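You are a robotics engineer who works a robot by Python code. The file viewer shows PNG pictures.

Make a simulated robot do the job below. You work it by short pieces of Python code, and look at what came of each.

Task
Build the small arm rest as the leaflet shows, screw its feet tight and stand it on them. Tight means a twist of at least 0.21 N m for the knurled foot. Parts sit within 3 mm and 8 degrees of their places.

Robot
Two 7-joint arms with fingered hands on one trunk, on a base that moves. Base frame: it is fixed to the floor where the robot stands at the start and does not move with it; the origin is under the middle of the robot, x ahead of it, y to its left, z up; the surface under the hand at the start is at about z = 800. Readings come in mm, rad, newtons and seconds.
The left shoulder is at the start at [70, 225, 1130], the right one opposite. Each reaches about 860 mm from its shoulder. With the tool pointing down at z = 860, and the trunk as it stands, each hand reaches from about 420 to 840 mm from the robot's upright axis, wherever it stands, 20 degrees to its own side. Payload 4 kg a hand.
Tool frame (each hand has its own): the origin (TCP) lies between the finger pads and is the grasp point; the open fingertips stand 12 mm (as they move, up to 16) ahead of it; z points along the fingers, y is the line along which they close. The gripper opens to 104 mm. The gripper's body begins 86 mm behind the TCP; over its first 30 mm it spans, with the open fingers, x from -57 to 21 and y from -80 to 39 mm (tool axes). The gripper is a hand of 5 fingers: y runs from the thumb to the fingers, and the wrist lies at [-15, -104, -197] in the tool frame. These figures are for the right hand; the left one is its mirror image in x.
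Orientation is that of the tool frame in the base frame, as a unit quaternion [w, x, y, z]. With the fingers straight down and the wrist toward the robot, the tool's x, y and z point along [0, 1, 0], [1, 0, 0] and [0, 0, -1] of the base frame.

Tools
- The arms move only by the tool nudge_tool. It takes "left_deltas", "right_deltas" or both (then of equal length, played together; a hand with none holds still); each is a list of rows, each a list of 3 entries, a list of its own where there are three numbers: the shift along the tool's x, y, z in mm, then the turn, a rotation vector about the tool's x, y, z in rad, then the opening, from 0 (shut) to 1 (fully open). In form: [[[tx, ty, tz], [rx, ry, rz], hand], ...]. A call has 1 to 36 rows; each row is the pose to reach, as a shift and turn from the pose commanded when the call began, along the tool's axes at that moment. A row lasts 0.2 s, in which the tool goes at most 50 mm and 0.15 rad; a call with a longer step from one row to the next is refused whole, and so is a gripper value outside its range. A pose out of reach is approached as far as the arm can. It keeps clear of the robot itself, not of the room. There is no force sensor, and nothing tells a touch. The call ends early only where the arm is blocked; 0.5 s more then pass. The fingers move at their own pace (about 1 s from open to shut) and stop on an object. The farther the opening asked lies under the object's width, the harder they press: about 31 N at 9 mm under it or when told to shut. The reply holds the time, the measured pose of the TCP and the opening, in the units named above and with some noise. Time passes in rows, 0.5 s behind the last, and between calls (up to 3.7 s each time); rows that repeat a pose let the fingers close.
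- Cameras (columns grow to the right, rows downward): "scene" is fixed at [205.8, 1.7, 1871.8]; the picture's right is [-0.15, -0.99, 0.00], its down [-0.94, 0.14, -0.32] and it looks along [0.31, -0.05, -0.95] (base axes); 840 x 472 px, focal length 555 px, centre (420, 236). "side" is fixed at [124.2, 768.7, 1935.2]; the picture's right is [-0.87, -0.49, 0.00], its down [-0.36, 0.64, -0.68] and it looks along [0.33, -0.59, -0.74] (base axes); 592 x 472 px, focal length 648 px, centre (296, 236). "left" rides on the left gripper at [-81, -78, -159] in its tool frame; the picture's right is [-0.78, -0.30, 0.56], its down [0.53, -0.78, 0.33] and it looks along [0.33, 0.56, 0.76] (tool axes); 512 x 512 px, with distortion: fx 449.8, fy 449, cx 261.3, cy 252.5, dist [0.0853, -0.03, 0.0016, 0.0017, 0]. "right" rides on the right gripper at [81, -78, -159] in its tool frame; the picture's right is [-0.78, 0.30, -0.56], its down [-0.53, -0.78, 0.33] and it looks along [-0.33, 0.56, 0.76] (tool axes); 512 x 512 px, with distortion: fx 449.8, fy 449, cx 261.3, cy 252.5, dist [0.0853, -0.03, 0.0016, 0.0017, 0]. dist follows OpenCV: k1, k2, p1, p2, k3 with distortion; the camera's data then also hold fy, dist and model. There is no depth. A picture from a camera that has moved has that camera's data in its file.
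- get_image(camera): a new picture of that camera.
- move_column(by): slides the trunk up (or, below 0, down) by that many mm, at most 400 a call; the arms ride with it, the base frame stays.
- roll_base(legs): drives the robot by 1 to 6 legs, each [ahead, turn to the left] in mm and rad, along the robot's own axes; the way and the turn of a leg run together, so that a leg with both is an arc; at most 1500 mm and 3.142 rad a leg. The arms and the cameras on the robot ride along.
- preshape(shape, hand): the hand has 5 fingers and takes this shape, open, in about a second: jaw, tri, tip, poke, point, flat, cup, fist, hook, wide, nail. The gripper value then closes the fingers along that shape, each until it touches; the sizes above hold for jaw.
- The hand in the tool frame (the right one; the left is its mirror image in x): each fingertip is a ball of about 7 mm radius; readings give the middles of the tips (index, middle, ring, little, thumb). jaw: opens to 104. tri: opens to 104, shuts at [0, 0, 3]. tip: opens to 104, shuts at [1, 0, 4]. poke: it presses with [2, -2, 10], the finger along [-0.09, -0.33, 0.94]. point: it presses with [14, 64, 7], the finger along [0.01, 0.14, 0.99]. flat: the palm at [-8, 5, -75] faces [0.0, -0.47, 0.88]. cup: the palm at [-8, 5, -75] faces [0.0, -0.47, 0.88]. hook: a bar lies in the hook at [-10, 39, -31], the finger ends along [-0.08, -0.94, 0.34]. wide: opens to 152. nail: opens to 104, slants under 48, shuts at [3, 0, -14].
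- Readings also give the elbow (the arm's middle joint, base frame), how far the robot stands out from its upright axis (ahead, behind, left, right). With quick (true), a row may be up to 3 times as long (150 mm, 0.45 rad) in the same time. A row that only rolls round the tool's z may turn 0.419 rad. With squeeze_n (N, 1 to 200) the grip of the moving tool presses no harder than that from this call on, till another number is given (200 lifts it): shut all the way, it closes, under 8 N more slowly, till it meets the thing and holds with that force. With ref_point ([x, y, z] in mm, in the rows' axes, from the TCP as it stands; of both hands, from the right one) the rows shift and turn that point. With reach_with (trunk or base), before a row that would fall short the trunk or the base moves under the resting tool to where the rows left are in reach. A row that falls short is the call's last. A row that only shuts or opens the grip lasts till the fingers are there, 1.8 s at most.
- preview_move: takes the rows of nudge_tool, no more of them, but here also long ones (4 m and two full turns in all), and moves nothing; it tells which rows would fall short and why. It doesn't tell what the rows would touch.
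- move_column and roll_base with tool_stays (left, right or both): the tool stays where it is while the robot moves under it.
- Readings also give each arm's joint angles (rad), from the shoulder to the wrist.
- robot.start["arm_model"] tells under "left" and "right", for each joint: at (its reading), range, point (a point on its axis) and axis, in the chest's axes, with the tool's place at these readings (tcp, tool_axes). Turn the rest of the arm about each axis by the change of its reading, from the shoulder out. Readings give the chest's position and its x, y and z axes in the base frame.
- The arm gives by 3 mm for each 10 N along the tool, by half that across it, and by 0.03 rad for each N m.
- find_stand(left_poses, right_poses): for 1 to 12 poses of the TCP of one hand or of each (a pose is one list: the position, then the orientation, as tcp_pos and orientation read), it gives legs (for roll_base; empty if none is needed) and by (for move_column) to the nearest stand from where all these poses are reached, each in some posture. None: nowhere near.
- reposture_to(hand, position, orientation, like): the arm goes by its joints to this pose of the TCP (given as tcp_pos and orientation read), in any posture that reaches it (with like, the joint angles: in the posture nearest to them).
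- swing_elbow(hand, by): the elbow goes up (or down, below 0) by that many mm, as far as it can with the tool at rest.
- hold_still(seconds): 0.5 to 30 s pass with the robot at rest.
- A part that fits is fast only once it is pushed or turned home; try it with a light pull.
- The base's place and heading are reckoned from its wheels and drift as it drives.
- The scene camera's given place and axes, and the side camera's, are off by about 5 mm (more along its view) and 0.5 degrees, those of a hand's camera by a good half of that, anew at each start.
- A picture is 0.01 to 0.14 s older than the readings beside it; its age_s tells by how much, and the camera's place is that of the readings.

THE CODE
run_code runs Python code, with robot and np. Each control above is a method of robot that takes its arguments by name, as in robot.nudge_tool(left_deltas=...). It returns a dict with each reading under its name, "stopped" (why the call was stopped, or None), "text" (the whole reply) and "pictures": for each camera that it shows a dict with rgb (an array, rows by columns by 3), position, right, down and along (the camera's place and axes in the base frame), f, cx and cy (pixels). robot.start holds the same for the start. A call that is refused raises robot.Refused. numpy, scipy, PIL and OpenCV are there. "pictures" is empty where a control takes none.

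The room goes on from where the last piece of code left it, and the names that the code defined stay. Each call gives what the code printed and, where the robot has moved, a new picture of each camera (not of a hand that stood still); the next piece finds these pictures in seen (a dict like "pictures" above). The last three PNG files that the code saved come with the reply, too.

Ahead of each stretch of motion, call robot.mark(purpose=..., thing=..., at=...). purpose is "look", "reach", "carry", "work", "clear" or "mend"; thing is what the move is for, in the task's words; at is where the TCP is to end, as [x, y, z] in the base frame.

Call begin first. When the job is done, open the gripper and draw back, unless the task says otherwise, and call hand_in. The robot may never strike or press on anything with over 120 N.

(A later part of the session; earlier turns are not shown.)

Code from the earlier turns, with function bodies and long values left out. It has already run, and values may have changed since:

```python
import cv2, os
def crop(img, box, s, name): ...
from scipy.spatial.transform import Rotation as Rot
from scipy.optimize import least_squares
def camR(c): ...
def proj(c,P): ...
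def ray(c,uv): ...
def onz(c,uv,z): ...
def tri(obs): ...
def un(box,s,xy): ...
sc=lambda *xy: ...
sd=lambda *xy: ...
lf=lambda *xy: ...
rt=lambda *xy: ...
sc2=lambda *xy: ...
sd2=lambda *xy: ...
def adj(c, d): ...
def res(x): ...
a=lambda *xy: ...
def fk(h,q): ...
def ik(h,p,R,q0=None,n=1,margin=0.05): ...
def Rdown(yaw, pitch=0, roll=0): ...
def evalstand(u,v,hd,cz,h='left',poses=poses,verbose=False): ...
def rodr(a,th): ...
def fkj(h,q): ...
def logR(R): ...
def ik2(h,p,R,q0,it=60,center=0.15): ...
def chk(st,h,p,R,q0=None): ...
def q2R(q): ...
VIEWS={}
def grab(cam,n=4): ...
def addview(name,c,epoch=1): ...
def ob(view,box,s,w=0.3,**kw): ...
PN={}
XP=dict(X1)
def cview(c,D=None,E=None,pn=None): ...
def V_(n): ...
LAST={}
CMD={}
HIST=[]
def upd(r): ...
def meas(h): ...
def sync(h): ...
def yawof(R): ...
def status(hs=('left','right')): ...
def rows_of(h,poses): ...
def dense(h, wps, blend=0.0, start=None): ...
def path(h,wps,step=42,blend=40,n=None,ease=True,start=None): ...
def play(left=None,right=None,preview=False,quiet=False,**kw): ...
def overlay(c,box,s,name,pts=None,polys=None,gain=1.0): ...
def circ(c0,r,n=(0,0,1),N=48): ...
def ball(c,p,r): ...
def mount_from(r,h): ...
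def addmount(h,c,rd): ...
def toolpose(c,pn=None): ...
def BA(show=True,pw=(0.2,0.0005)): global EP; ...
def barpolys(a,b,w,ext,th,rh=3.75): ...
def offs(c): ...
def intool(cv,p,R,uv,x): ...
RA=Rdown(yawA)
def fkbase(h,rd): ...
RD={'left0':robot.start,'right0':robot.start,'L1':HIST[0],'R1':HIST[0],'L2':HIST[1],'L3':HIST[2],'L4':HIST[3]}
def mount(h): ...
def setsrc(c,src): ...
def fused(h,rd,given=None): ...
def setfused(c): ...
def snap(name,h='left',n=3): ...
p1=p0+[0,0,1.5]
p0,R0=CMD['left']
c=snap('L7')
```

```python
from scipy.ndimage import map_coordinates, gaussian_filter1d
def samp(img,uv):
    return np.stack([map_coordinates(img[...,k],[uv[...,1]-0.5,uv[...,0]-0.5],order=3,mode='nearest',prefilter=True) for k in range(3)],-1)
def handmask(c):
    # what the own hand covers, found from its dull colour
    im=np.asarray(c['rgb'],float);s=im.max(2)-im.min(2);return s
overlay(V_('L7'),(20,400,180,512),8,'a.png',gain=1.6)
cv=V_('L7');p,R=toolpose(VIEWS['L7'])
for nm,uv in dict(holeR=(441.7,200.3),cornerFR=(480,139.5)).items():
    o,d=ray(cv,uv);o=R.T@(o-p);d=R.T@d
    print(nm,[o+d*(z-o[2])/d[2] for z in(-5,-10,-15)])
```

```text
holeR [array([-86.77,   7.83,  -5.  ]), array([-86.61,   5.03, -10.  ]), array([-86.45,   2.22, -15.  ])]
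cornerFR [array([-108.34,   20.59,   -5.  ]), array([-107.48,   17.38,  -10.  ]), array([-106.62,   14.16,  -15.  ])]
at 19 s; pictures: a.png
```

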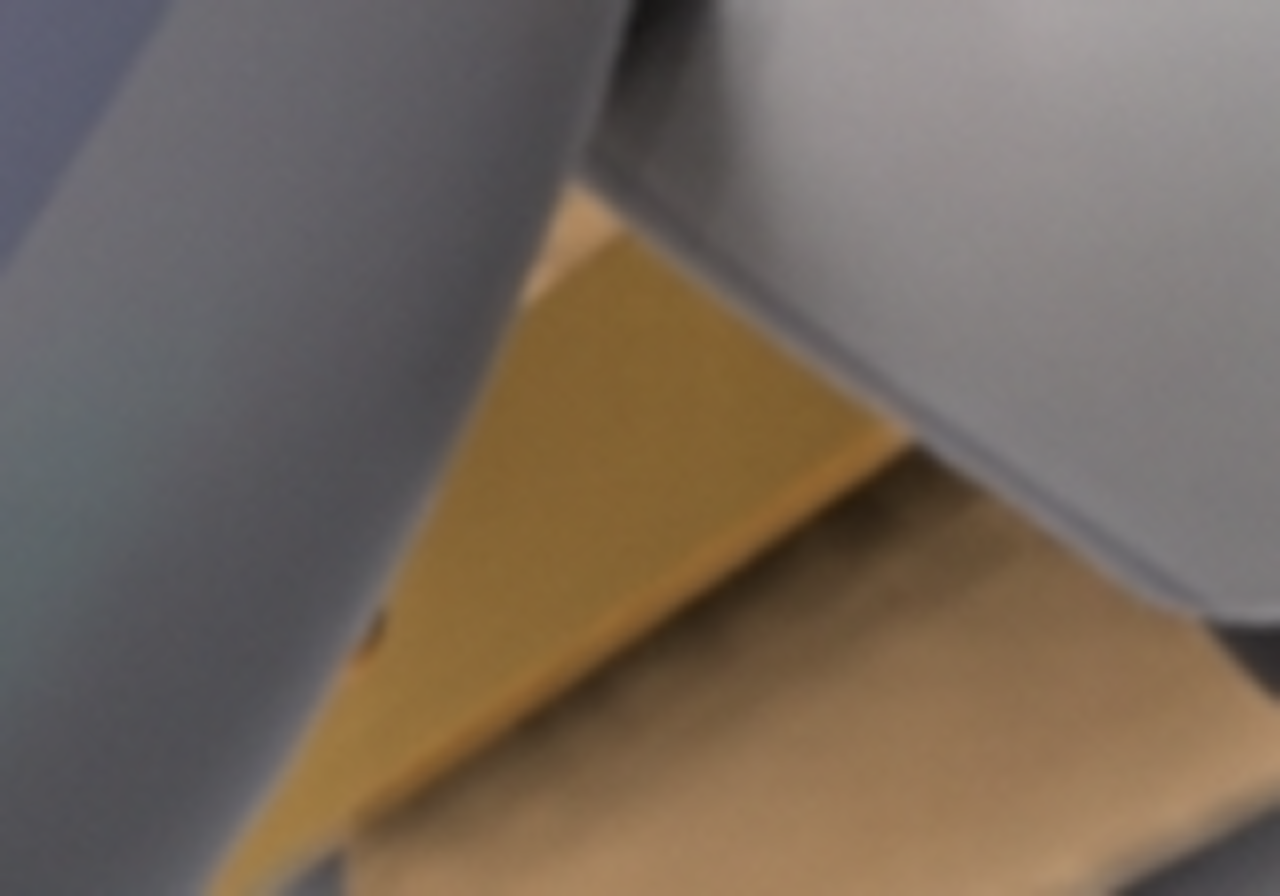

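```python
from scipy.ndimage import spline_filter
def prep(c):
    if '_sp' not in c: 
        c['_sp']=[spline_filter(np.asarray(c['rgb'],float)[...,k],order=3,mode='nearest') for k in range(3)]
    return c['_sp']
def samp(c,uv):
    return np.stack([map_coordinates(s,[uv[...,1]-0.5,uv[...,0]-0.5],order=3,mode='nearest',prefilter=False) for s in prep(c)],-1)
def edgefind(c,P,T,w=3.0,ming=3.0,mask=None,ch=None,sign=0,N3=None):
    # P points, T tangents (3D). returns index, found pixel, pixel normal
    u=proj(c,P);t=proj(c,P+0.2*T)-u;t/=np.linalg.norm(t,axis=1)[:,None];n=np.c_[-t[:,1],t[:,0]]
    if N3 is not None:
        sg=np.sign(((proj(c,P+0.2*N3)-u)*n).sum(1));n=n*sg[:,None]
    H,W=c['rgb'].shape[:2];ok=(u[:,0]>3)&(u[:,0]<W-3)&(u[:,1]>3)&(u[:,1]<H-3)
    if mask is not None: ok&=mask(u)
    s=np.arange(-w-1,w+1.01,0.125)
    pr=np.mean([samp(c,u[:,None,:]+s[None,:,None]*n[:,None,:]+k*t[:,None,:]) for k in(-1,0,1)],0)
    g=gaussian_filter1d(pr,3,axis=1,order=1,mode='nearest')/0.125
    if ch is None: m=np.linalg.norm(g,axis=2)
    else:
        m=g@np.array(ch,float);m=np.abs(m) if sign==0 else m*sign
    m[:,:8]=0;m[:,-8:]=0;i=m.argmax(1);ok&=(m.max(1)>ming)&(i>8)&(i<len(s)-9)
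    i=np.clip(i,1,len(s)-2);r=np.arange(len(i));a,b,cc=m[r,i-1],m[r,i],m[r,i+1];off=s[i]+0.125*0.5*(a-cc)/np.minimum(a-2*b+cc,-1e-9)
    return np.where(ok)[0],(u+off[:,None]*n)[ok],n[ok]
STRIP=dict(L=230,w=22,ext=20,th=3,rh=3.5);CROSS=dict(L=70,w=26,ext=30,th=5,rh=3.5)
# bar frame: origin mid of the top face, x along the bar, z down
def baredges(B,cam_local,st=3.0,holes=True):
    E=[];X=B['L']/2+B['ext'];w=B['w']/2
    for sy in(-1,1):
        xs=np.arange(-X+2,X-1.9,st);facing=cam_local[1]*sy>w
        z=B['th'] if facing else 0
        E.append(('side%+d'%sy,np.c_[xs,0*xs+sy*w,0*xs+z],np.tile([1.,0,0],(len(xs),1)),np.tile([0,sy,0.],(len(xs),1))))
    for sx in(-1,1):
        ys=np.arange(-w+2,w-1.9,st/2);facing=cam_local[0]*sx>X
        E.append(('end%+d'%sx,np.c_[0*ys+sx*X,ys,0*ys+(B['th'] if facing else 0)],np.tile([0,1.,0],(len(ys),1)),np.tile([sx,0,0.],(len(ys),1))))
        if holes:
            a=np.linspace(0,2*np.pi,20,endpoint=False);n=np.c_[np.cos(a),np.sin(a),0*a]
            E.append(('hole%+d'%sx,n*B['rh']+[sx*B['L']/2,0,0],np.c_[-np.sin(a),np.cos(a),0*a],-n))
    return E
def barpose(a,b):
    # from hole middles a (at -x) and b (at +x)
    x=(b-a)/np.linalg.norm(b-a);y=np.cross([0,0,-1.],x);y/=np.linalg.norm(y);return (a+b)/2,np.c_[x,y,np.cross(x,y)]
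def barshow(B,pose):
    p,R=pose;X=B['L']/2+B['ext'];w=B['w']/2
    cs=np.array([[-X,-w,0],[X,-w,0],[X,w,0],[-X,w,0],[-X,-w,0]]);top=np.concatenate([np.linspace(a,b,25) for a,b in zip(cs[:-1],cs[1:])])
    f=lambda Q:Q@R.T+p
    return [f(top),(f(top+[0,0,B['th']]),(255,0,0))]+[f(circ([s*B['L']/2,0,0],B['rh'])) for s in(-1,1)]
def hull_mask(polys,shape=(512,512),grow=4):
    m=np.zeros(shape,np.uint8)
    for P in polys: cv2.fillPoly(m,[np.array(P,np.int32)],1)
    m=cv2.dilate(m,np.ones((2*grow+1,2*grow+1),np.uint8))
    return lambda u:m[np.clip(u[:,1].astype(int),0,shape[0]-1),np.clip(u[:,0].astype(int),0,shape[1]-1)]==0
HANDL=hull_mask([[(0,225),(60,185),(125,165),(200,180),(245,245),(265,300),(250,320),(225,345),(262,342),(292,355),(312,440),(290,465),(215,495),(170,482),(135,458),(92,424),(45,512),(0,512)]])
def fitbar(B,pose,views,pts=(),prior=(5,5,5,.3,.1,.1),ws=(4,2.5,1.5,1.5),verbose=True,free=()):
    # views: list of (cam, mask, skip names, sigma); pts: list of (cam, local point, uv, sigma)
    p0,R0=pose;x=np.zeros(6);pr=np.array(prior,float)
    def P(x): return p0+R0@x[:3],R0@Rot.from_rotvec(x[3:6]).as_matrix()
    for w in ws:
        p,R=P(x);M=[]
        for c,mask,skip,sg in views:
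            for nm,Q,T,N in baredges(B,R.T@(c['position']-p)):
                if any(nm.startswith(s) for s in skip):continue
                i,uv,n=edgefind(c,Q@R.T+p,T@R.T,w=w,mask=mask,N3=N@R.T)
                if len(i):M.append((c,nm,Q[i],uv,n,sg))
        def res(x):
            p,R=P(x);r=[((proj(c,Q@R.T+p)-uv)*n).sum(1)/sg for c,nm,Q,uv,n,sg in M]
            r+=[(proj(c,p+R@np.array(q))[0]-uv)/sg for c,q,uv,sg in pts]
            return np.concatenate(r+[x/pr])
        s=least_squares(res,x,loss='cauchy',f_scale=1.0,x_scale=[1,1,1,.05,.01,.01]);x=s.x
    p,R=P(x)
    if verbose:
        for c,nm,Q,uv,n,sg in M:
            e=-((proj(c,Q@R.T+p)-uv)*n).sum(1);print('   ',c['cam'],nm,len(e),'outward px median %.2f sd %.2f'%(np.median(e),1.5*np.median(np.abs(e-np.median(e)))))
        for c,q,uv,sg in pts: print('    pt',c['cam'],q,uv-proj(c,p+R@np.array(q))[0])
        sd_=np.sqrt(np.diag(np.linalg.inv(s.jac.T@s.jac)));print('    sd',sd_[:3],np.degrees(sd_[3:]))
    return p,R
poseA=barpose(XP['A2_R'],XP['A2_L'])
for n in('L3','L4'):
    q=fitbar(STRIP,poseA,[(V_(n),HANDL,(),0.4)],prior=(1,1,.01,1e-4,1e-4,.01));print(poseA[1].T@(q[0]-poseA[0]))
overlay(V_('L4'),(340,130,512,280),7,'a.png',polys=barshow(STRIP,q))
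```

```text
left side-1 37 outward px median -0.06 sd 0.15
    left side+1 28 outward px median -0.11 sd 0.14
    left end-1 13 outward px median -0.09 sd 0.26
    left hole-1 19 outward px median -0.22 sd 0.46
    sd [0.04 0.05 0.01] [0.01 0.01 0.03]
[ 0.21 -0.59  0.  ]
    left side-1 39 outward px median -0.07 sd 0.13
    left side+1 31 outward px median -0.14 sd 0.15
    left end-1 10 outward px median -0.16 sd 0.16
    left hole-1 18 outward px median -0.23 sd 0.60
    sd [0.04 0.05 0.01] [0.01 0.01 0.03]
[ 0.36 -0.58  0.  ]
at 19 s; pictures: a.png
```

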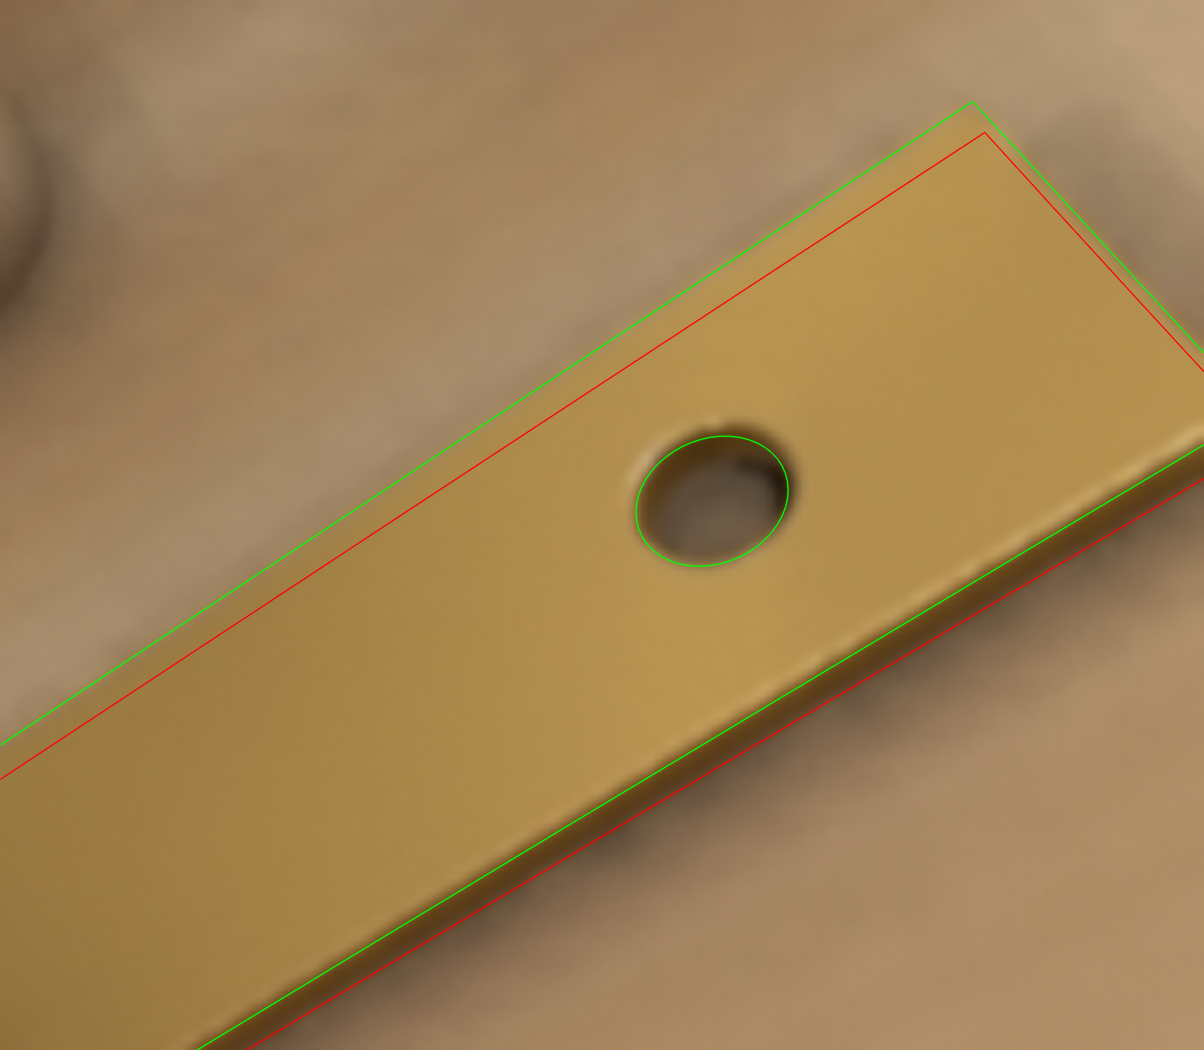

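```python
def baredges(B,cam_local,st=3.0,holes=True):
    E=[];X=B['L']/2+B['ext'];w=B['w']/2;rb=B.get('rb',0.5);th=B['th']
    def sil(half,cl,cz,s):
        facing=cl*s>half; below=cz>th
        zc=(th-rb) if (facing!=below) else rb
        c0=np.array([s*(half-rb),zc]);d=c0-np.array([cl,cz]);d/=np.linalg.norm(d);n=np.array([d[1],-d[0]])
        out=np.array([s,1 if zc>th/2 else -1.]);n=n*np.sign(n@out);return c0+rb*n,n
    for sy in(-1,1):
        xs=np.arange(-X+2,X-1.9,st);(y,z),n=sil(w,cam_local[1],cam_local[2],sy)
        E.append(('side%+d'%sy,np.c_[xs,0*xs+y,0*xs+z],np.tile([1.,0,0],(len(xs),1)),np.tile([0,n[0],n[1]],(len(xs),1))))
    for sx in(-1,1):
        ys=np.arange(-w+2,w-1.9,st/2);(x,z),n=sil(X,cam_local[0],cam_local[2],sx)
        E.append(('end%+d'%sx,np.c_[0*ys+x,ys,0*ys+z],np.tile([0,1.,0],(len(ys),1)),np.tile([n[0],0,n[1]],(len(ys),1))))
        if holes:
            a=np.linspace(0,2*np.pi,20,endpoint=False);n=np.c_[np.cos(a),np.sin(a),0*a]
            E.append(('hole%+d'%sx,n*B['rh']+[sx*B['L']/2,0,0.15],np.c_[-np.sin(a),np.cos(a),0*a],-n))
    return E
STRIP=dict(L=230,w=22,ext=20,th=4,rh=3.6,rb=0.6)
for n in('L3','L4'):
    q=fitbar(STRIP,poseA,[(V_(n),HANDL,(),0.4)],prior=(1,1,.01,1e-4,1e-4,.01));print(poseA[1].T@(q[0]-poseA[0]))
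q1=fitbar(STRIP,barpose(XP['A_R'],XP['A_L']),[(V_('L1'),hull_mask([[(0,0),(350,0),(350,512),(0,512)]]),(),0.4)],prior=(1,1,.01,1e-4,1e-4,.01))
overlay(V_('L4'),(340,130,512,280),6,'a.png',polys=barshow(STRIP,q))
cv=V_('L7');p,R=toolpose(VIEWS['L7'])
g=(p+R@np.array([28,-1,-11]),R@Rot.from_euler('XYZ',[0.15,0,-0.03]).as_matrix())
pts=[(cv,(-115,0,0),np.array([441.7,200.3]),0.3),(cv,(115,0,0),np.array([62,477.]),3),(cv,(-135,11,0),np.array([480,139.5]),1)]
g=fitbar(STRIP,g,[],pts,ws=(1,),verbose=False)
g=fitbar(STRIP,g,[(cv,HANDL,('hole+',),0.4)],pts[:1],ws=(6,4,2.5,1.5,1.5))
def inhand(pose,tp):
    p,R=tp;t=R.T@(pose[0]-p);Q=R.T@pose[1];print('in hand',t,'deg',np.degrees(logR(Q)));return t,Q
IH=inhand(g,(p,R));print(g[0]-115*g[1][:,0],g[0]+115*g[1][:,0])
overlay(cv,(30,120,512,512),2.8,'b.png',polys=barshow(STRIP,g))
```

```text
left side-1 36 outward px median -0.06 sd 0.13
    left side+1 28 outward px median -0.06 sd 0.13
    left end-1 13 outward px median -0.16 sd 0.24
    left hole-1 20 outward px median -0.16 sd 0.25
    sd [0.04 0.05 0.01] [0.01 0.01 0.03]
[ 0.14 -0.34  0.  ]
    left side-1 39 outward px median -0.09 sd 0.11
    left side+1 31 outward px median -0.11 sd 0.14
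    left end-1 10 outward px median -0.27 sd 0.17
    left hole-1 20 outward px median -0.12 sd 0.36
    sd [0.05 0.05 0.01] [0.01 0.01 0.03]
[ 0.23 -0.31  0.  ]
    left side-1 27 outward px median -0.24 sd 0.13
    left side+1 23 outward px median -0.79 sd 0.20
    left end-1 12 outward px median -0.07 sd 0.06
    left hole-1 14 outward px median -0.07 sd 1.32
    sd [0.09 0.27 0.01] [0.01 0.01 0.18]
    left side-1 50 outward px median 0.05 sd 0.12
    left side+1 31 outward px median -0.00 sd 0.10
    left end-1 9 outward px median -0.10 sd 0.18
    left hole-1 20 outward px median 0.03 sd 0.19
    pt left (-115, 0, 0) [-0.71 -0.85]
    sd [0.04 0.59 0.91] [0.6  0.39 0.21]
in hand [27.89 -1.73 -4.66] deg [-0.89 -6.25 -1.2 ]
[653.   119.15 836.99] [712.3  339.91 811.55]
at 19 s; pictures: a.png, b.png
```

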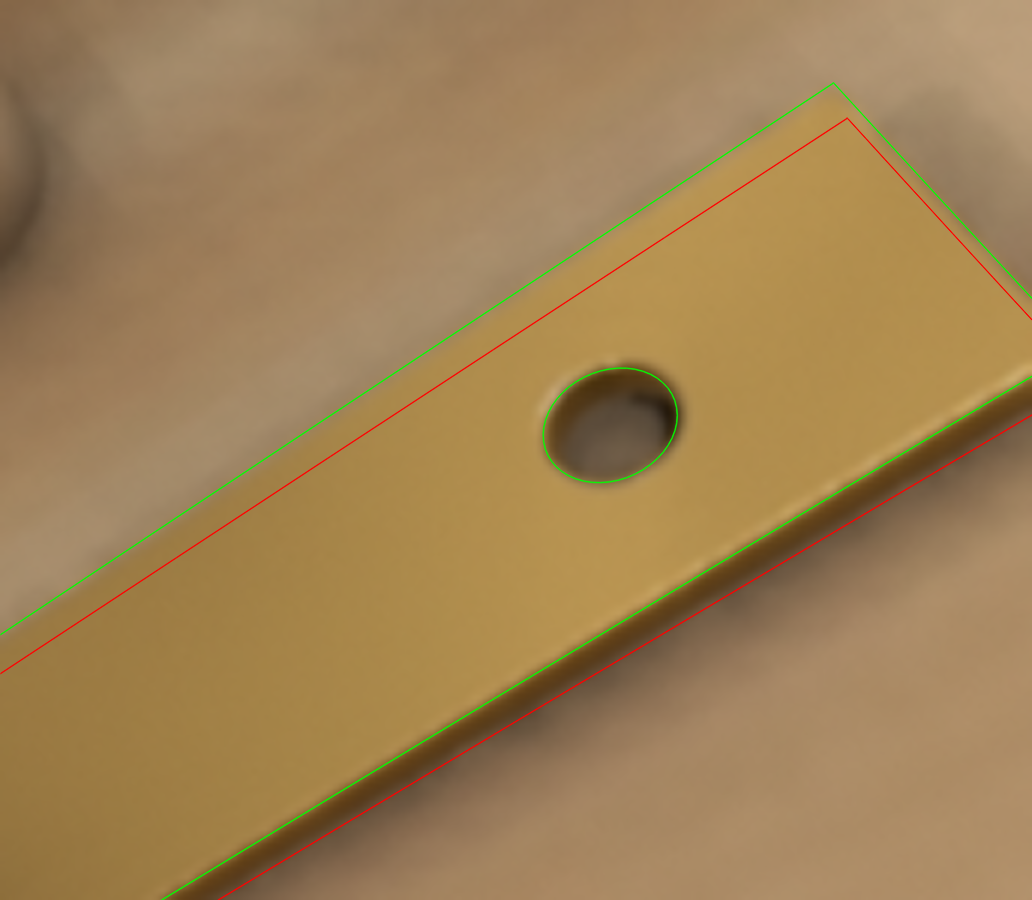

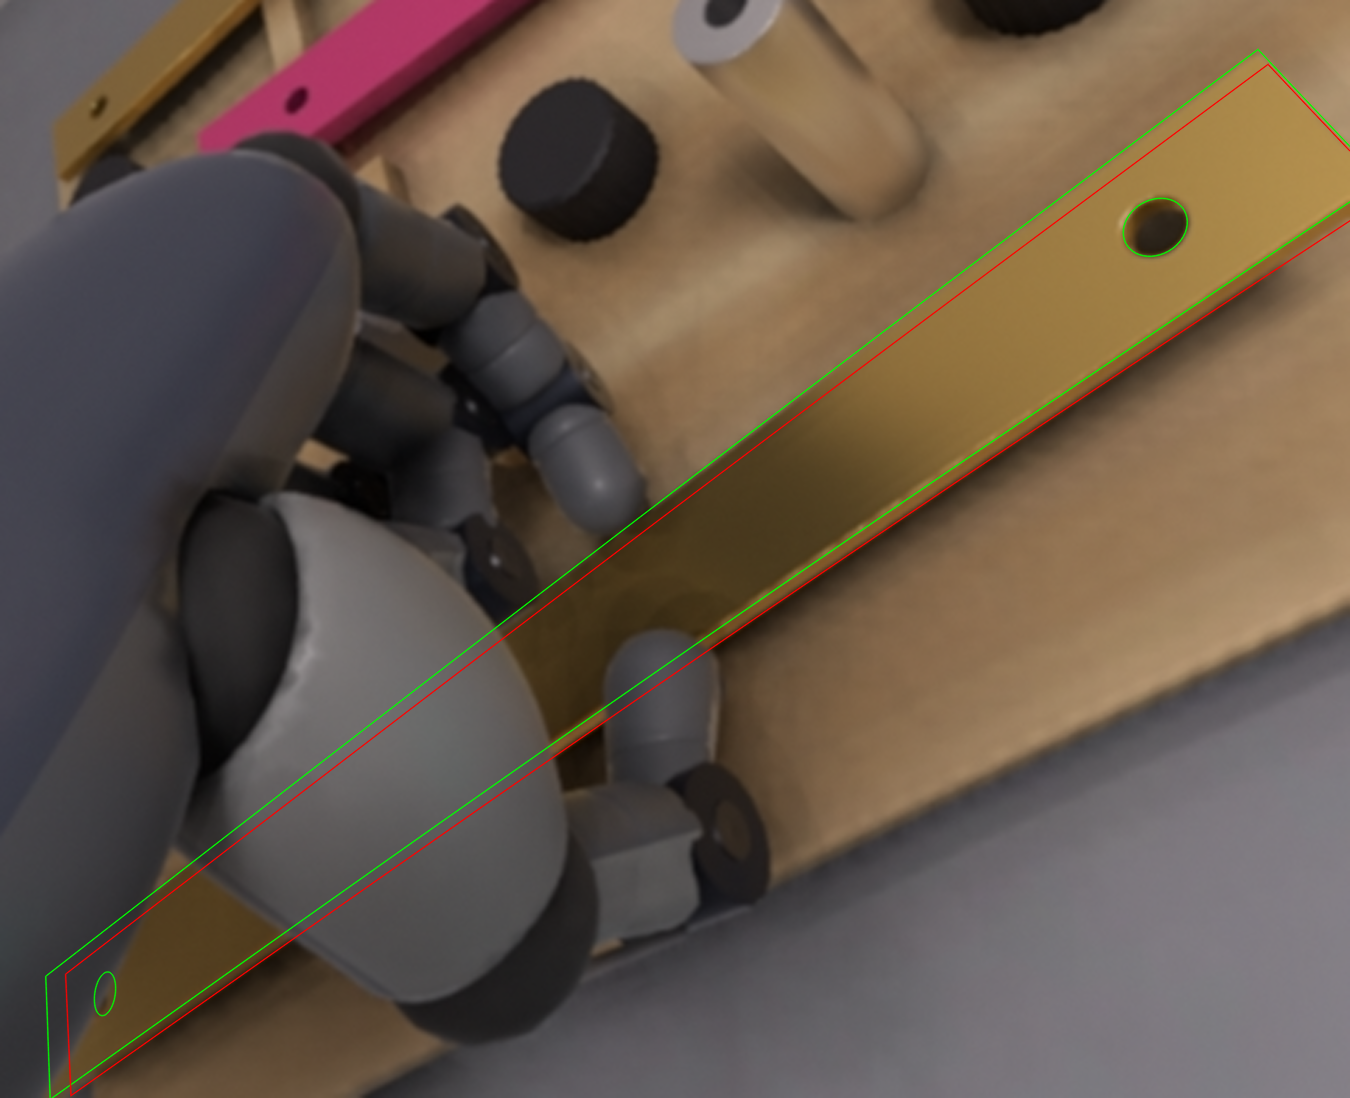

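```python
p0,R0=CMD['left']
a=p0+R0@np.array([-33,-7,0]);b=a+R0@np.array([30,0,0])
robot.mark(purpose="mend",thing="long strip",at=[float(b[0]),float(b[1]),803])
def Z(p,z): return np.r_[p[:2],z]
ps=[(Z(p0+(a-p0)*.35,816),R0,0),(Z(p0+(a-p0)*.8,811),R0,0),(Z(a,806),R0,0),(Z(a,802.8),R0,0),(Z(a,802.8),R0,0.35),(Z((a+b)/2,804),R0,0.35),(Z(b,804),R0,0.35)]
r=play(left=ps,squeeze_n=8);print(LAST['left_fingertips'])
c=snap('L8');p,R=offs(c);cv=V_('L8')
addview('scene8',grab('scene',2),0)
overlay(cv,(30,120,512,512),2.8,'a.png');overlay(V_('scene8'),(205,160,385,240),7,'b.png')
```

```text
t 21.2 stopped None chest [79.1, 142.8, 1131.2]
left [669.9 201.6 803.5] yaw -16.26 zaxis [ 0.002 -0.003 -1.   ] err [ 0.1   0.33 -0.5 ] [-0.0032 -0.0024 -0.0091] w 36.5 elbow [508.1, 503.9, 1158.9] q [0.145, 1.691, -0.712, 2.22, 0.538, -0.89, 1.56]
[[-2.0, 25.2, -13.9], [9.1, -4.6, -48.1], [25.7, -6.9, -55.2], [37.2, -8.4, -62.2], [-2.4, -25.8, -15.7]]
campose [669.89 201.48 804.07] yaw -16.19 minus cmd [0.1  0.21 0.07] [-0.0025 -0.0017 -0.0078]
at 21 s; pictures: scene, left, side, a.png, b.png
```

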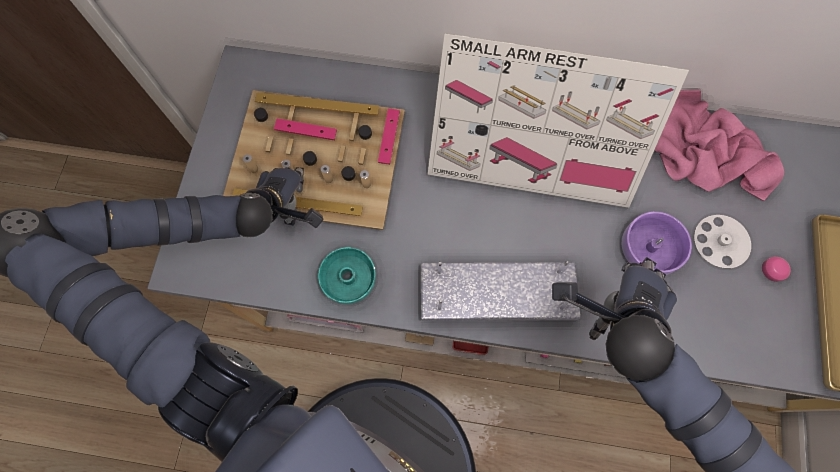

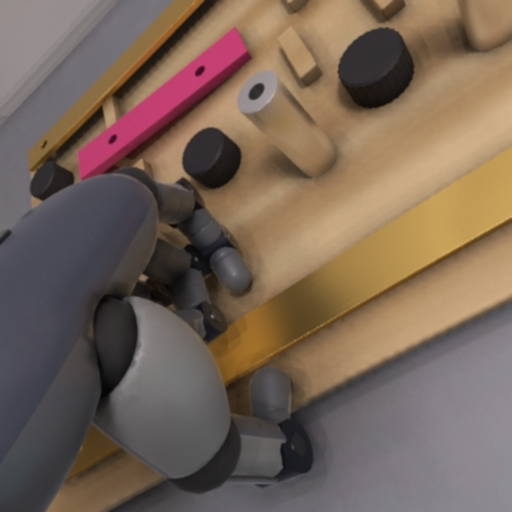

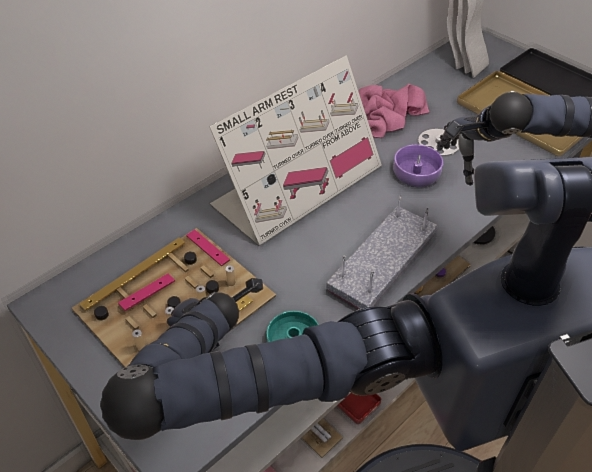

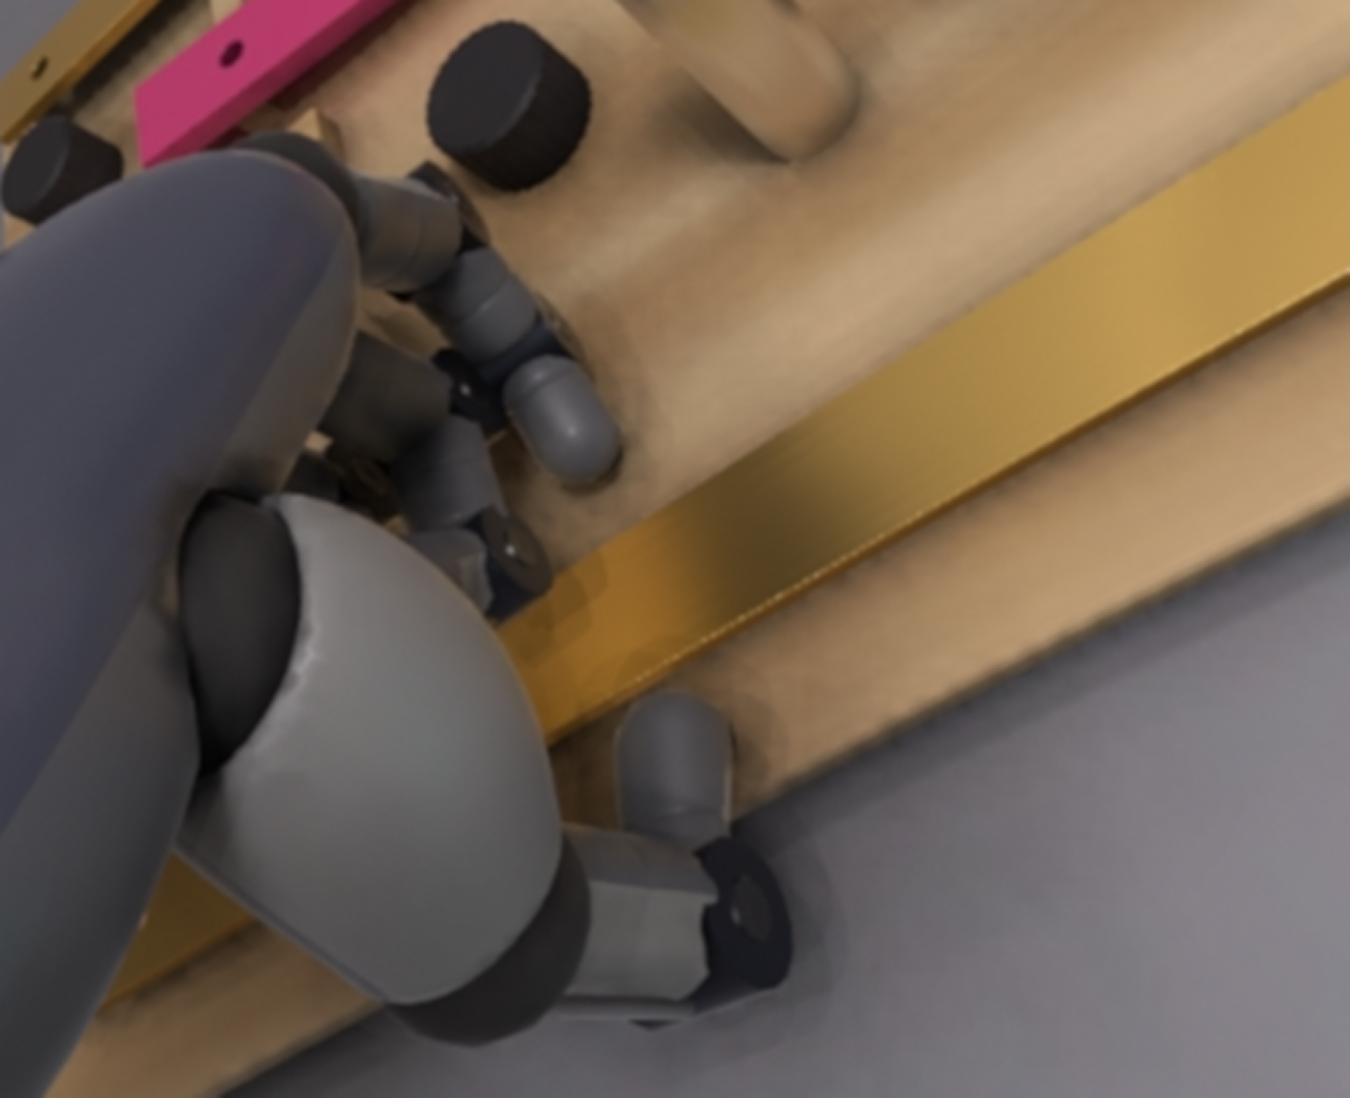

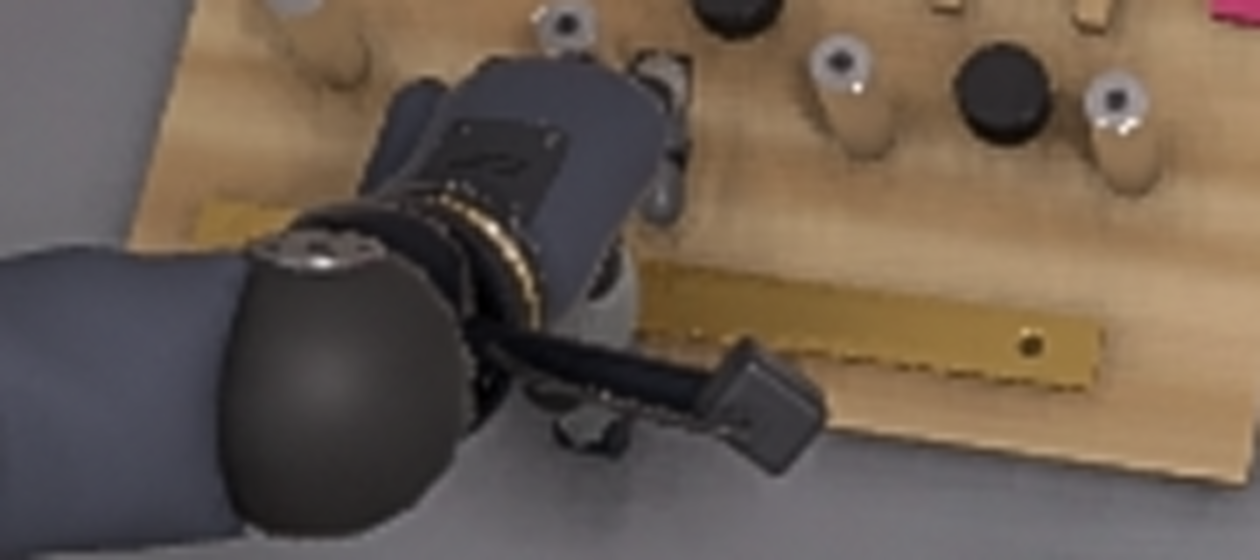

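```python
zA=XP['A2_R'][2]
hR=onz(V_('scene8'),un((205,160),7,(1031,345)),zA);print(hR)
g=(hR+115*RA[:,0],RA.copy())
g=fitbar(STRIP,g,[(cv,HANDL,('hole','end'),0.4)],[(V_('scene8'),(-115,0,0),un((205,160),7,(1031,345)),0.15)],prior=(5,5,.01,1e-4,1e-4,.1),ws=(8,4,2,1.5))
inhand(g,(p,R));poseA8=g
overlay(cv,(30,120,512,512),2.8,'a.png',polys=barshow(STRIP,g));overlay(V_('scene8'),(205,160,385,240),7,'b.png',polys=barshow(STRIP,g))
```

```text
[635.06  89.35 812.77]
    left side-1 36 outward px median -0.07 sd 0.09
    left side+1 34 outward px median -0.05 sd 0.14
    pt scene (-115, 0, 0) [-0.01  0.3 ]
    sd [0.31 0.03 0.01] [0.01 0.01 0.03]
in hand [-2.3 -1.6 -8.7] deg [ 0.14  0.11 -0.03]
at 21 s; pictures: a.png, b.png
```

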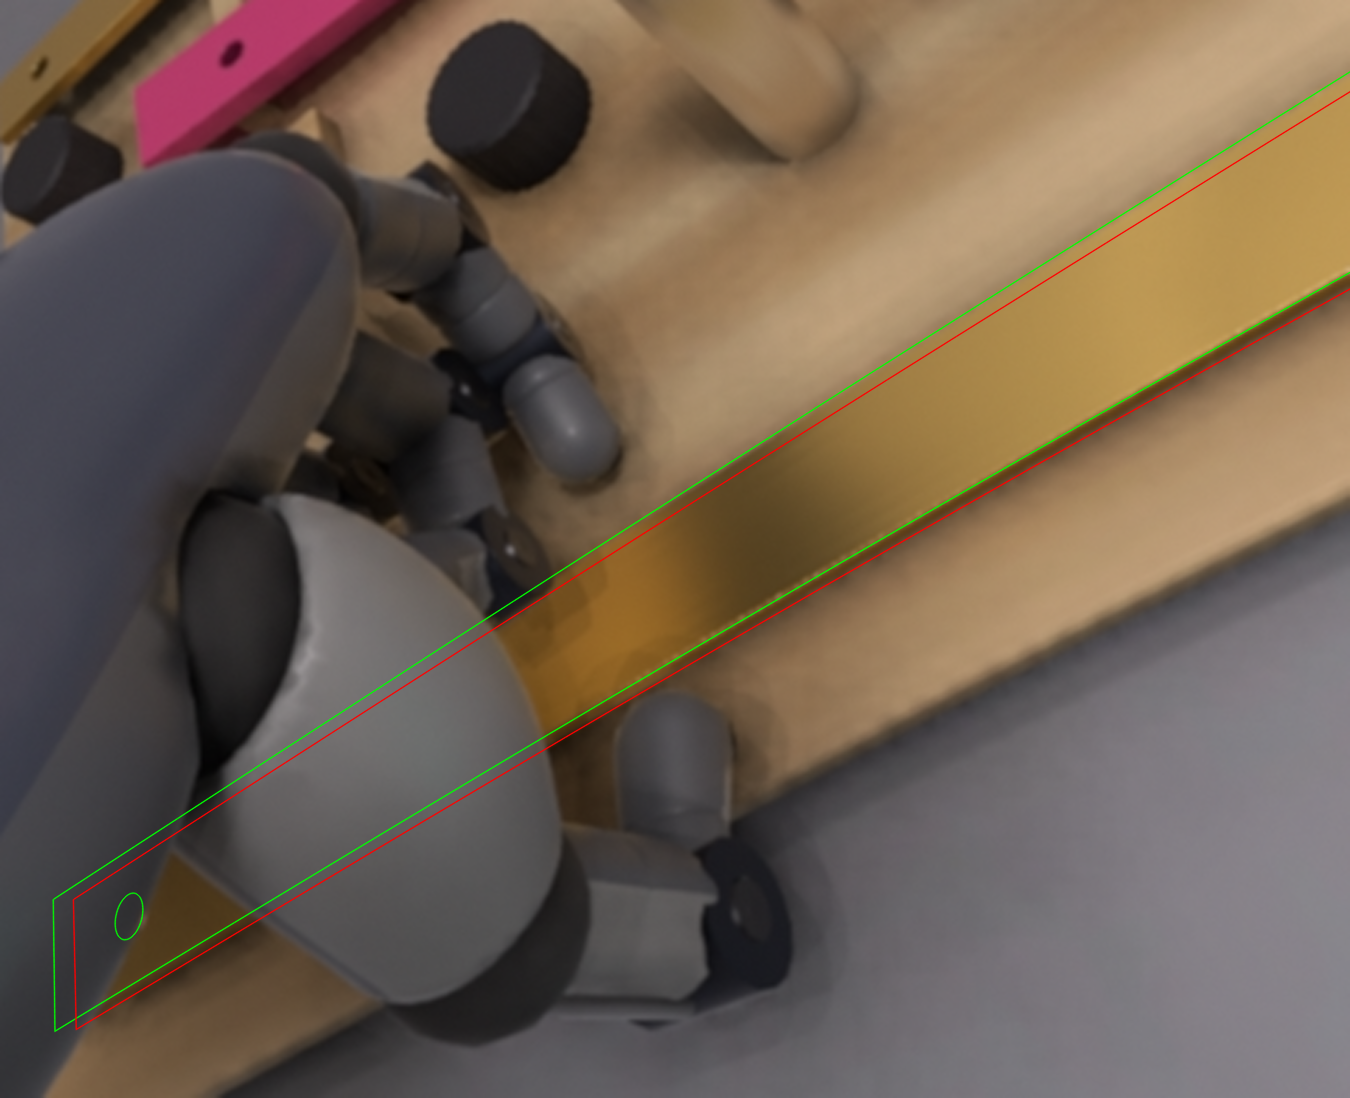

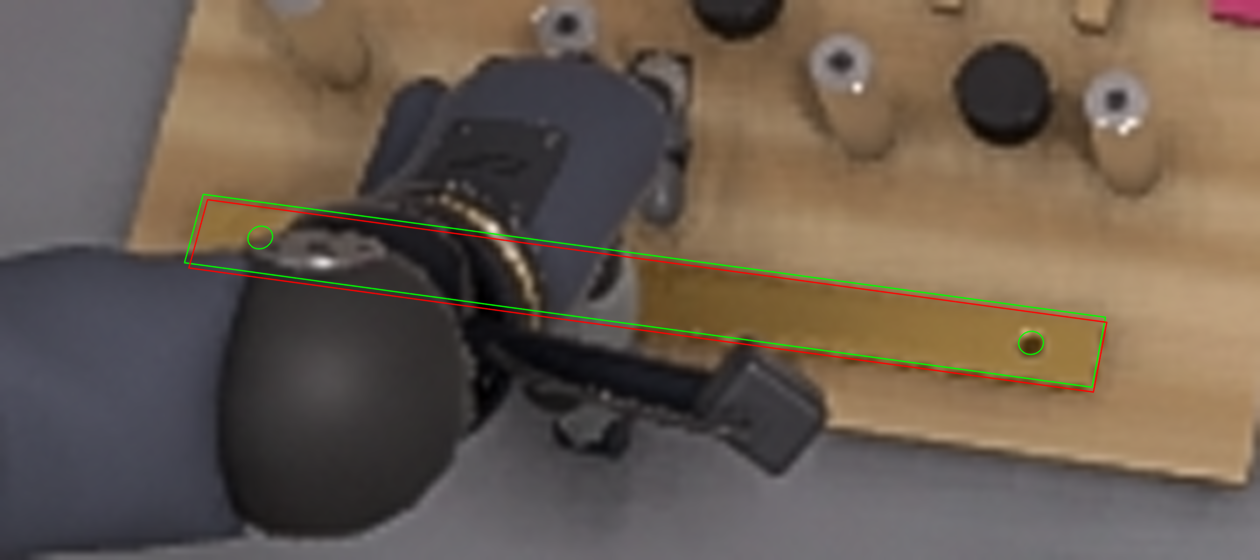

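```python
p0,R0=CMD['left']
r=play(left=[(Z(p0,800.7),R0,0.35),(Z(p0,800.7),R0,0.0),(Z(p0,800.7),R0,0.0)],squeeze_n=5)
robot.mark(purpose="carry",thing="long strip",at=[389,-168,826])
r=play(left=[(Z(p0,804),R0,0.0),(Z(p0,811),R0,0.0),(Z(p0,819),R0,0.0),(Z(p0,827),R0,0.0)],squeeze_n=9);print(LAST['left_fingertips'])
c=snap('L9');p,R=offs(c);cv=V_('L9')
addview('scene9',grab('scene',2),0)
g=(p+R@np.array([-2.3,-1.6,-11]),R)
g=fitbar(STRIP,g,[(cv,HANDL,('hole','end'),0.4)],prior=(1,2,1,.03,.05,.03),ws=(8,4,2,1.5));inhand(g,(p,R))
overlay(cv,(30,120,512,512),2.8,'a.png',polys=barshow(STRIP,g));overlay(V_('scene9'),(205,160,385,240),7,'b.png',polys=barshow(STRIP,g))
```

```text
t 23.3 stopped None chest [78.8, 142.8, 1131.3]
left [669.8 200.9 802.6] yaw -16.26 zaxis [ 0.002 -0.003 -1.   ] err [ 0.   -0.37  1.9 ] [-0.0032 -0.0024 -0.0091] w 16.1 elbow [505.7, 502.9, 1159.5] q [0.143, 1.684, -0.714, 2.217, 0.532, -0.89, 1.56]
t 24.5 stopped None chest [79.2, 142.7, 1131.3]
left [669.9 199.6 827.5] yaw -16.26 zaxis [ 0.001 -0.002 -1.   ] err [ 0.1  -1.67  0.5 ] [-0.0016 -0.0012 -0.0091] w 14.8 elbow [503.6, 505.0, 1178.4] q [0.169, 1.747, -0.686, 2.251, 0.616, -0.892, 1.539]
[[-3.2, 13.7, -13.7], [9.4, -2.5, -57.7], [24.9, -5.2, -65.6], [37.2, -6.4, -70.8], [-3.0, -17.2, -13.7]]
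campose [669.68 200.63 827.54] yaw -16.13 minus cmd [-0.12 -0.65  0.54] [-0.0017 -0.0005 -0.0068]
    left side-1 22 outward px median -0.08 sd 0.87
    left side+1 20 outward px median -0.06 sd 0.91
    sd [1.   0.66 1.46] [2.03 1.06 0.64]
in hand [ -2.34  -3.21 -10.4 ] deg [ 1.12 -6.85  4.6 ]
at 25 s; pictures: scene, left, side, a.png, b.png
```

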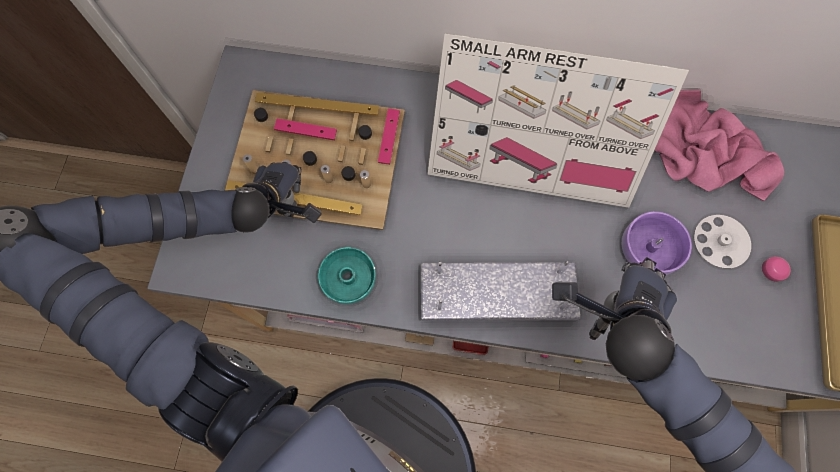

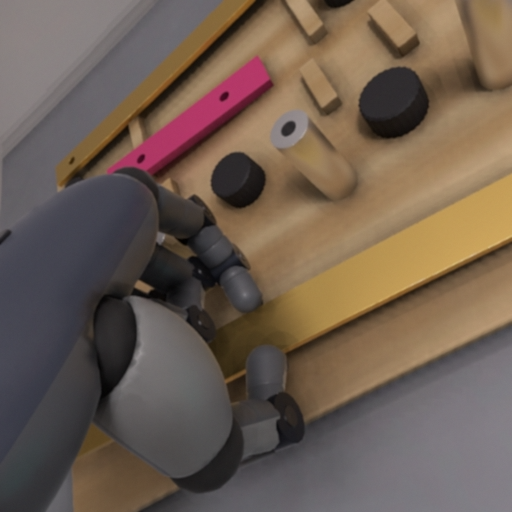

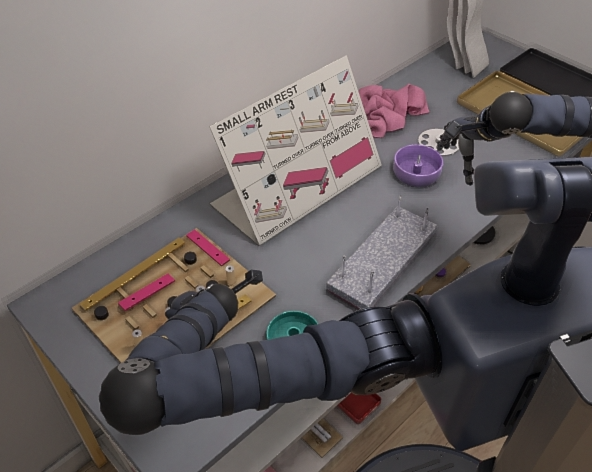

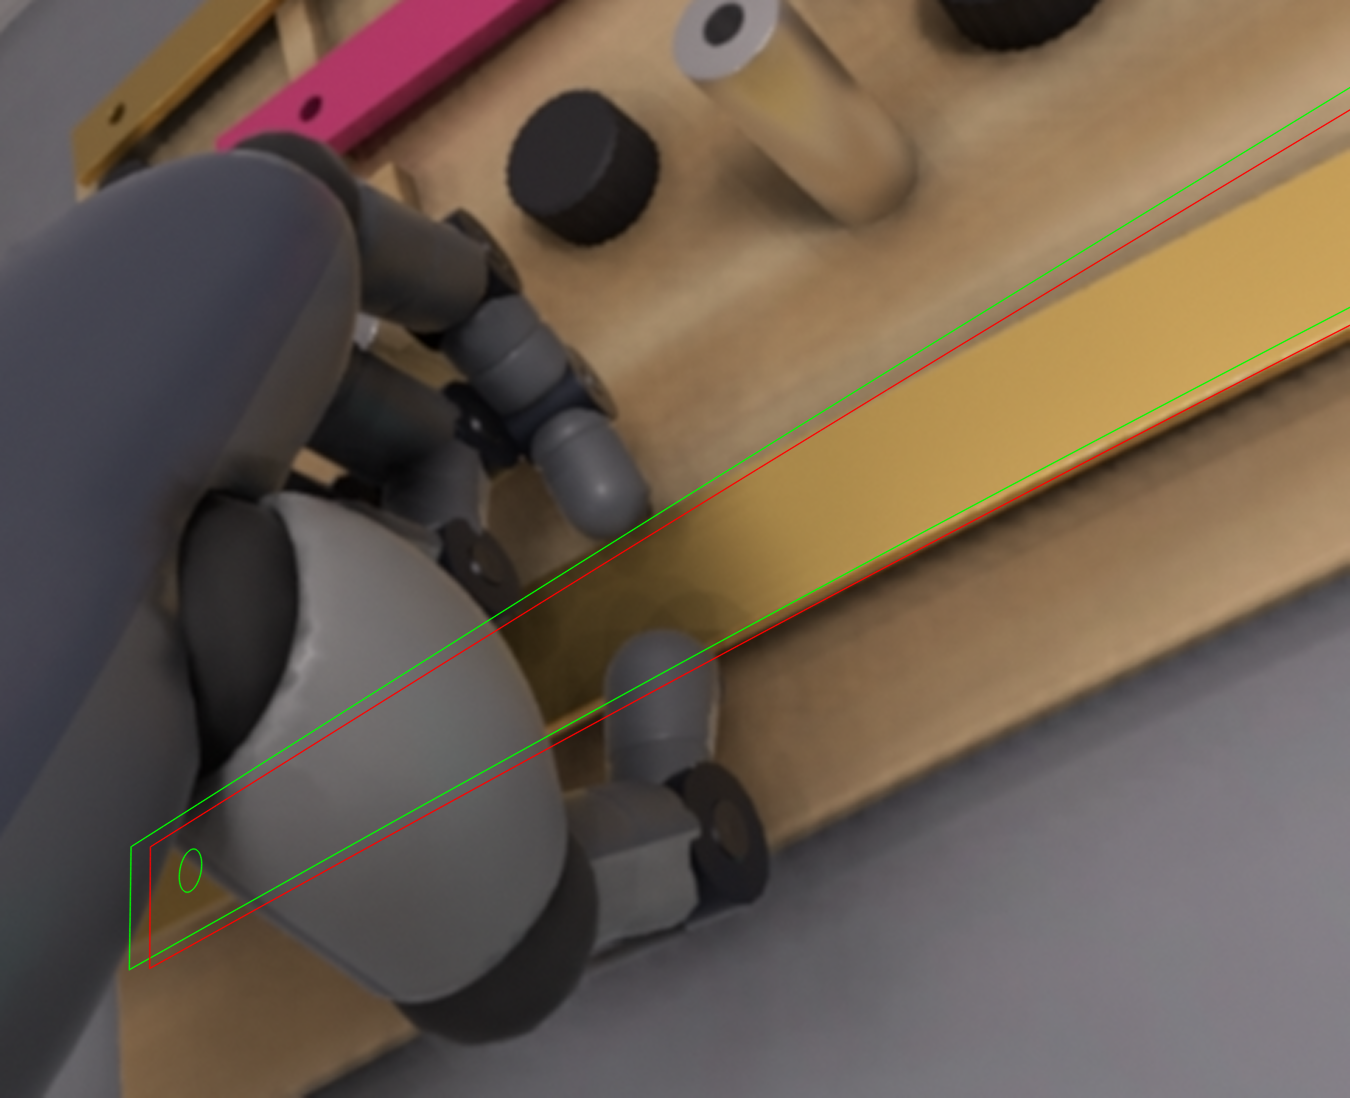

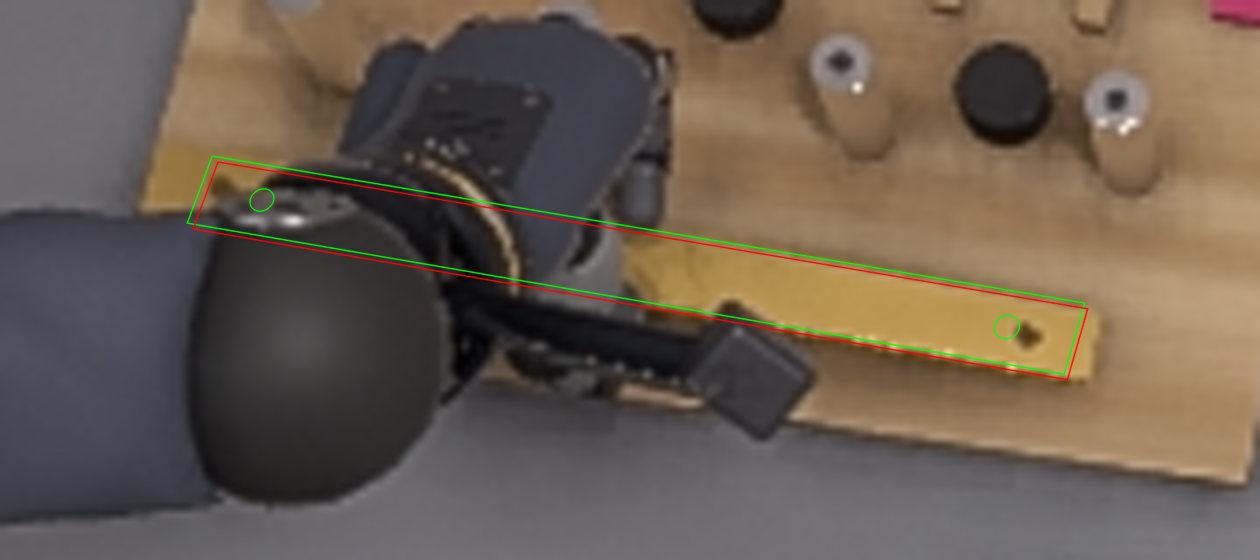

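```python
sv=V_('scene9')
pts=[(sv,(-115,0,0),un((205,160),7,(1028,334)),0.2),(sv,(115,0,0),un((205,160),7,(222,187)),0.5)]
g=(p+R@np.array([-2.3,-1.6,-11]),R@Rot.from_euler('Y',0.17).as_matrix())
g=fitbar(STRIP,g,[],pts,prior=(2,1,1,.01,.1,.03),ws=(1,),verbose=False);inhand(g,(p,R))
g=fitbar(STRIP,g,[(cv,HANDL,('hole','end'),0.4)],pts,prior=(2,2,2,.03,.05,.03),ws=(6,4,2,1.5));inhand(g,(p,R));print(g[0]-135*g[1][:,0],g[0]+135*g[1][:,0])
overlay(cv,(30,120,512,512),2.8,'a.png',polys=barshow(STRIP,g));overlay(sv,(205,160,385,240),7,'b.png',polys=barshow(STRIP,g))
overlay(cv,(200,260,320,400),9,'c.png',gain=2.0)
```

```text
in hand [ -2.85  -2.75 -10.71] deg [-0.03  8.69 -0.31]
    left side-1 33 outward px median 0.02 sd 0.10
    left side+1 34 outward px median -0.00 sd 0.10
    pt scene (-115, 0, 0) [-0.05  0.05]
    pt scene (115, 0, 0) [0.28 0.15]
    sd [0.42 0.49 1.17] [1.36 0.49 0.21]
in hand [ -2.89  -2.74 -10.63] deg [-0.17 10.04 -0.85]
[631.27  70.35 814.84] [701.21 326.92 861.5 ]
at 25 s; pictures: a.png, b.png, c.png
```

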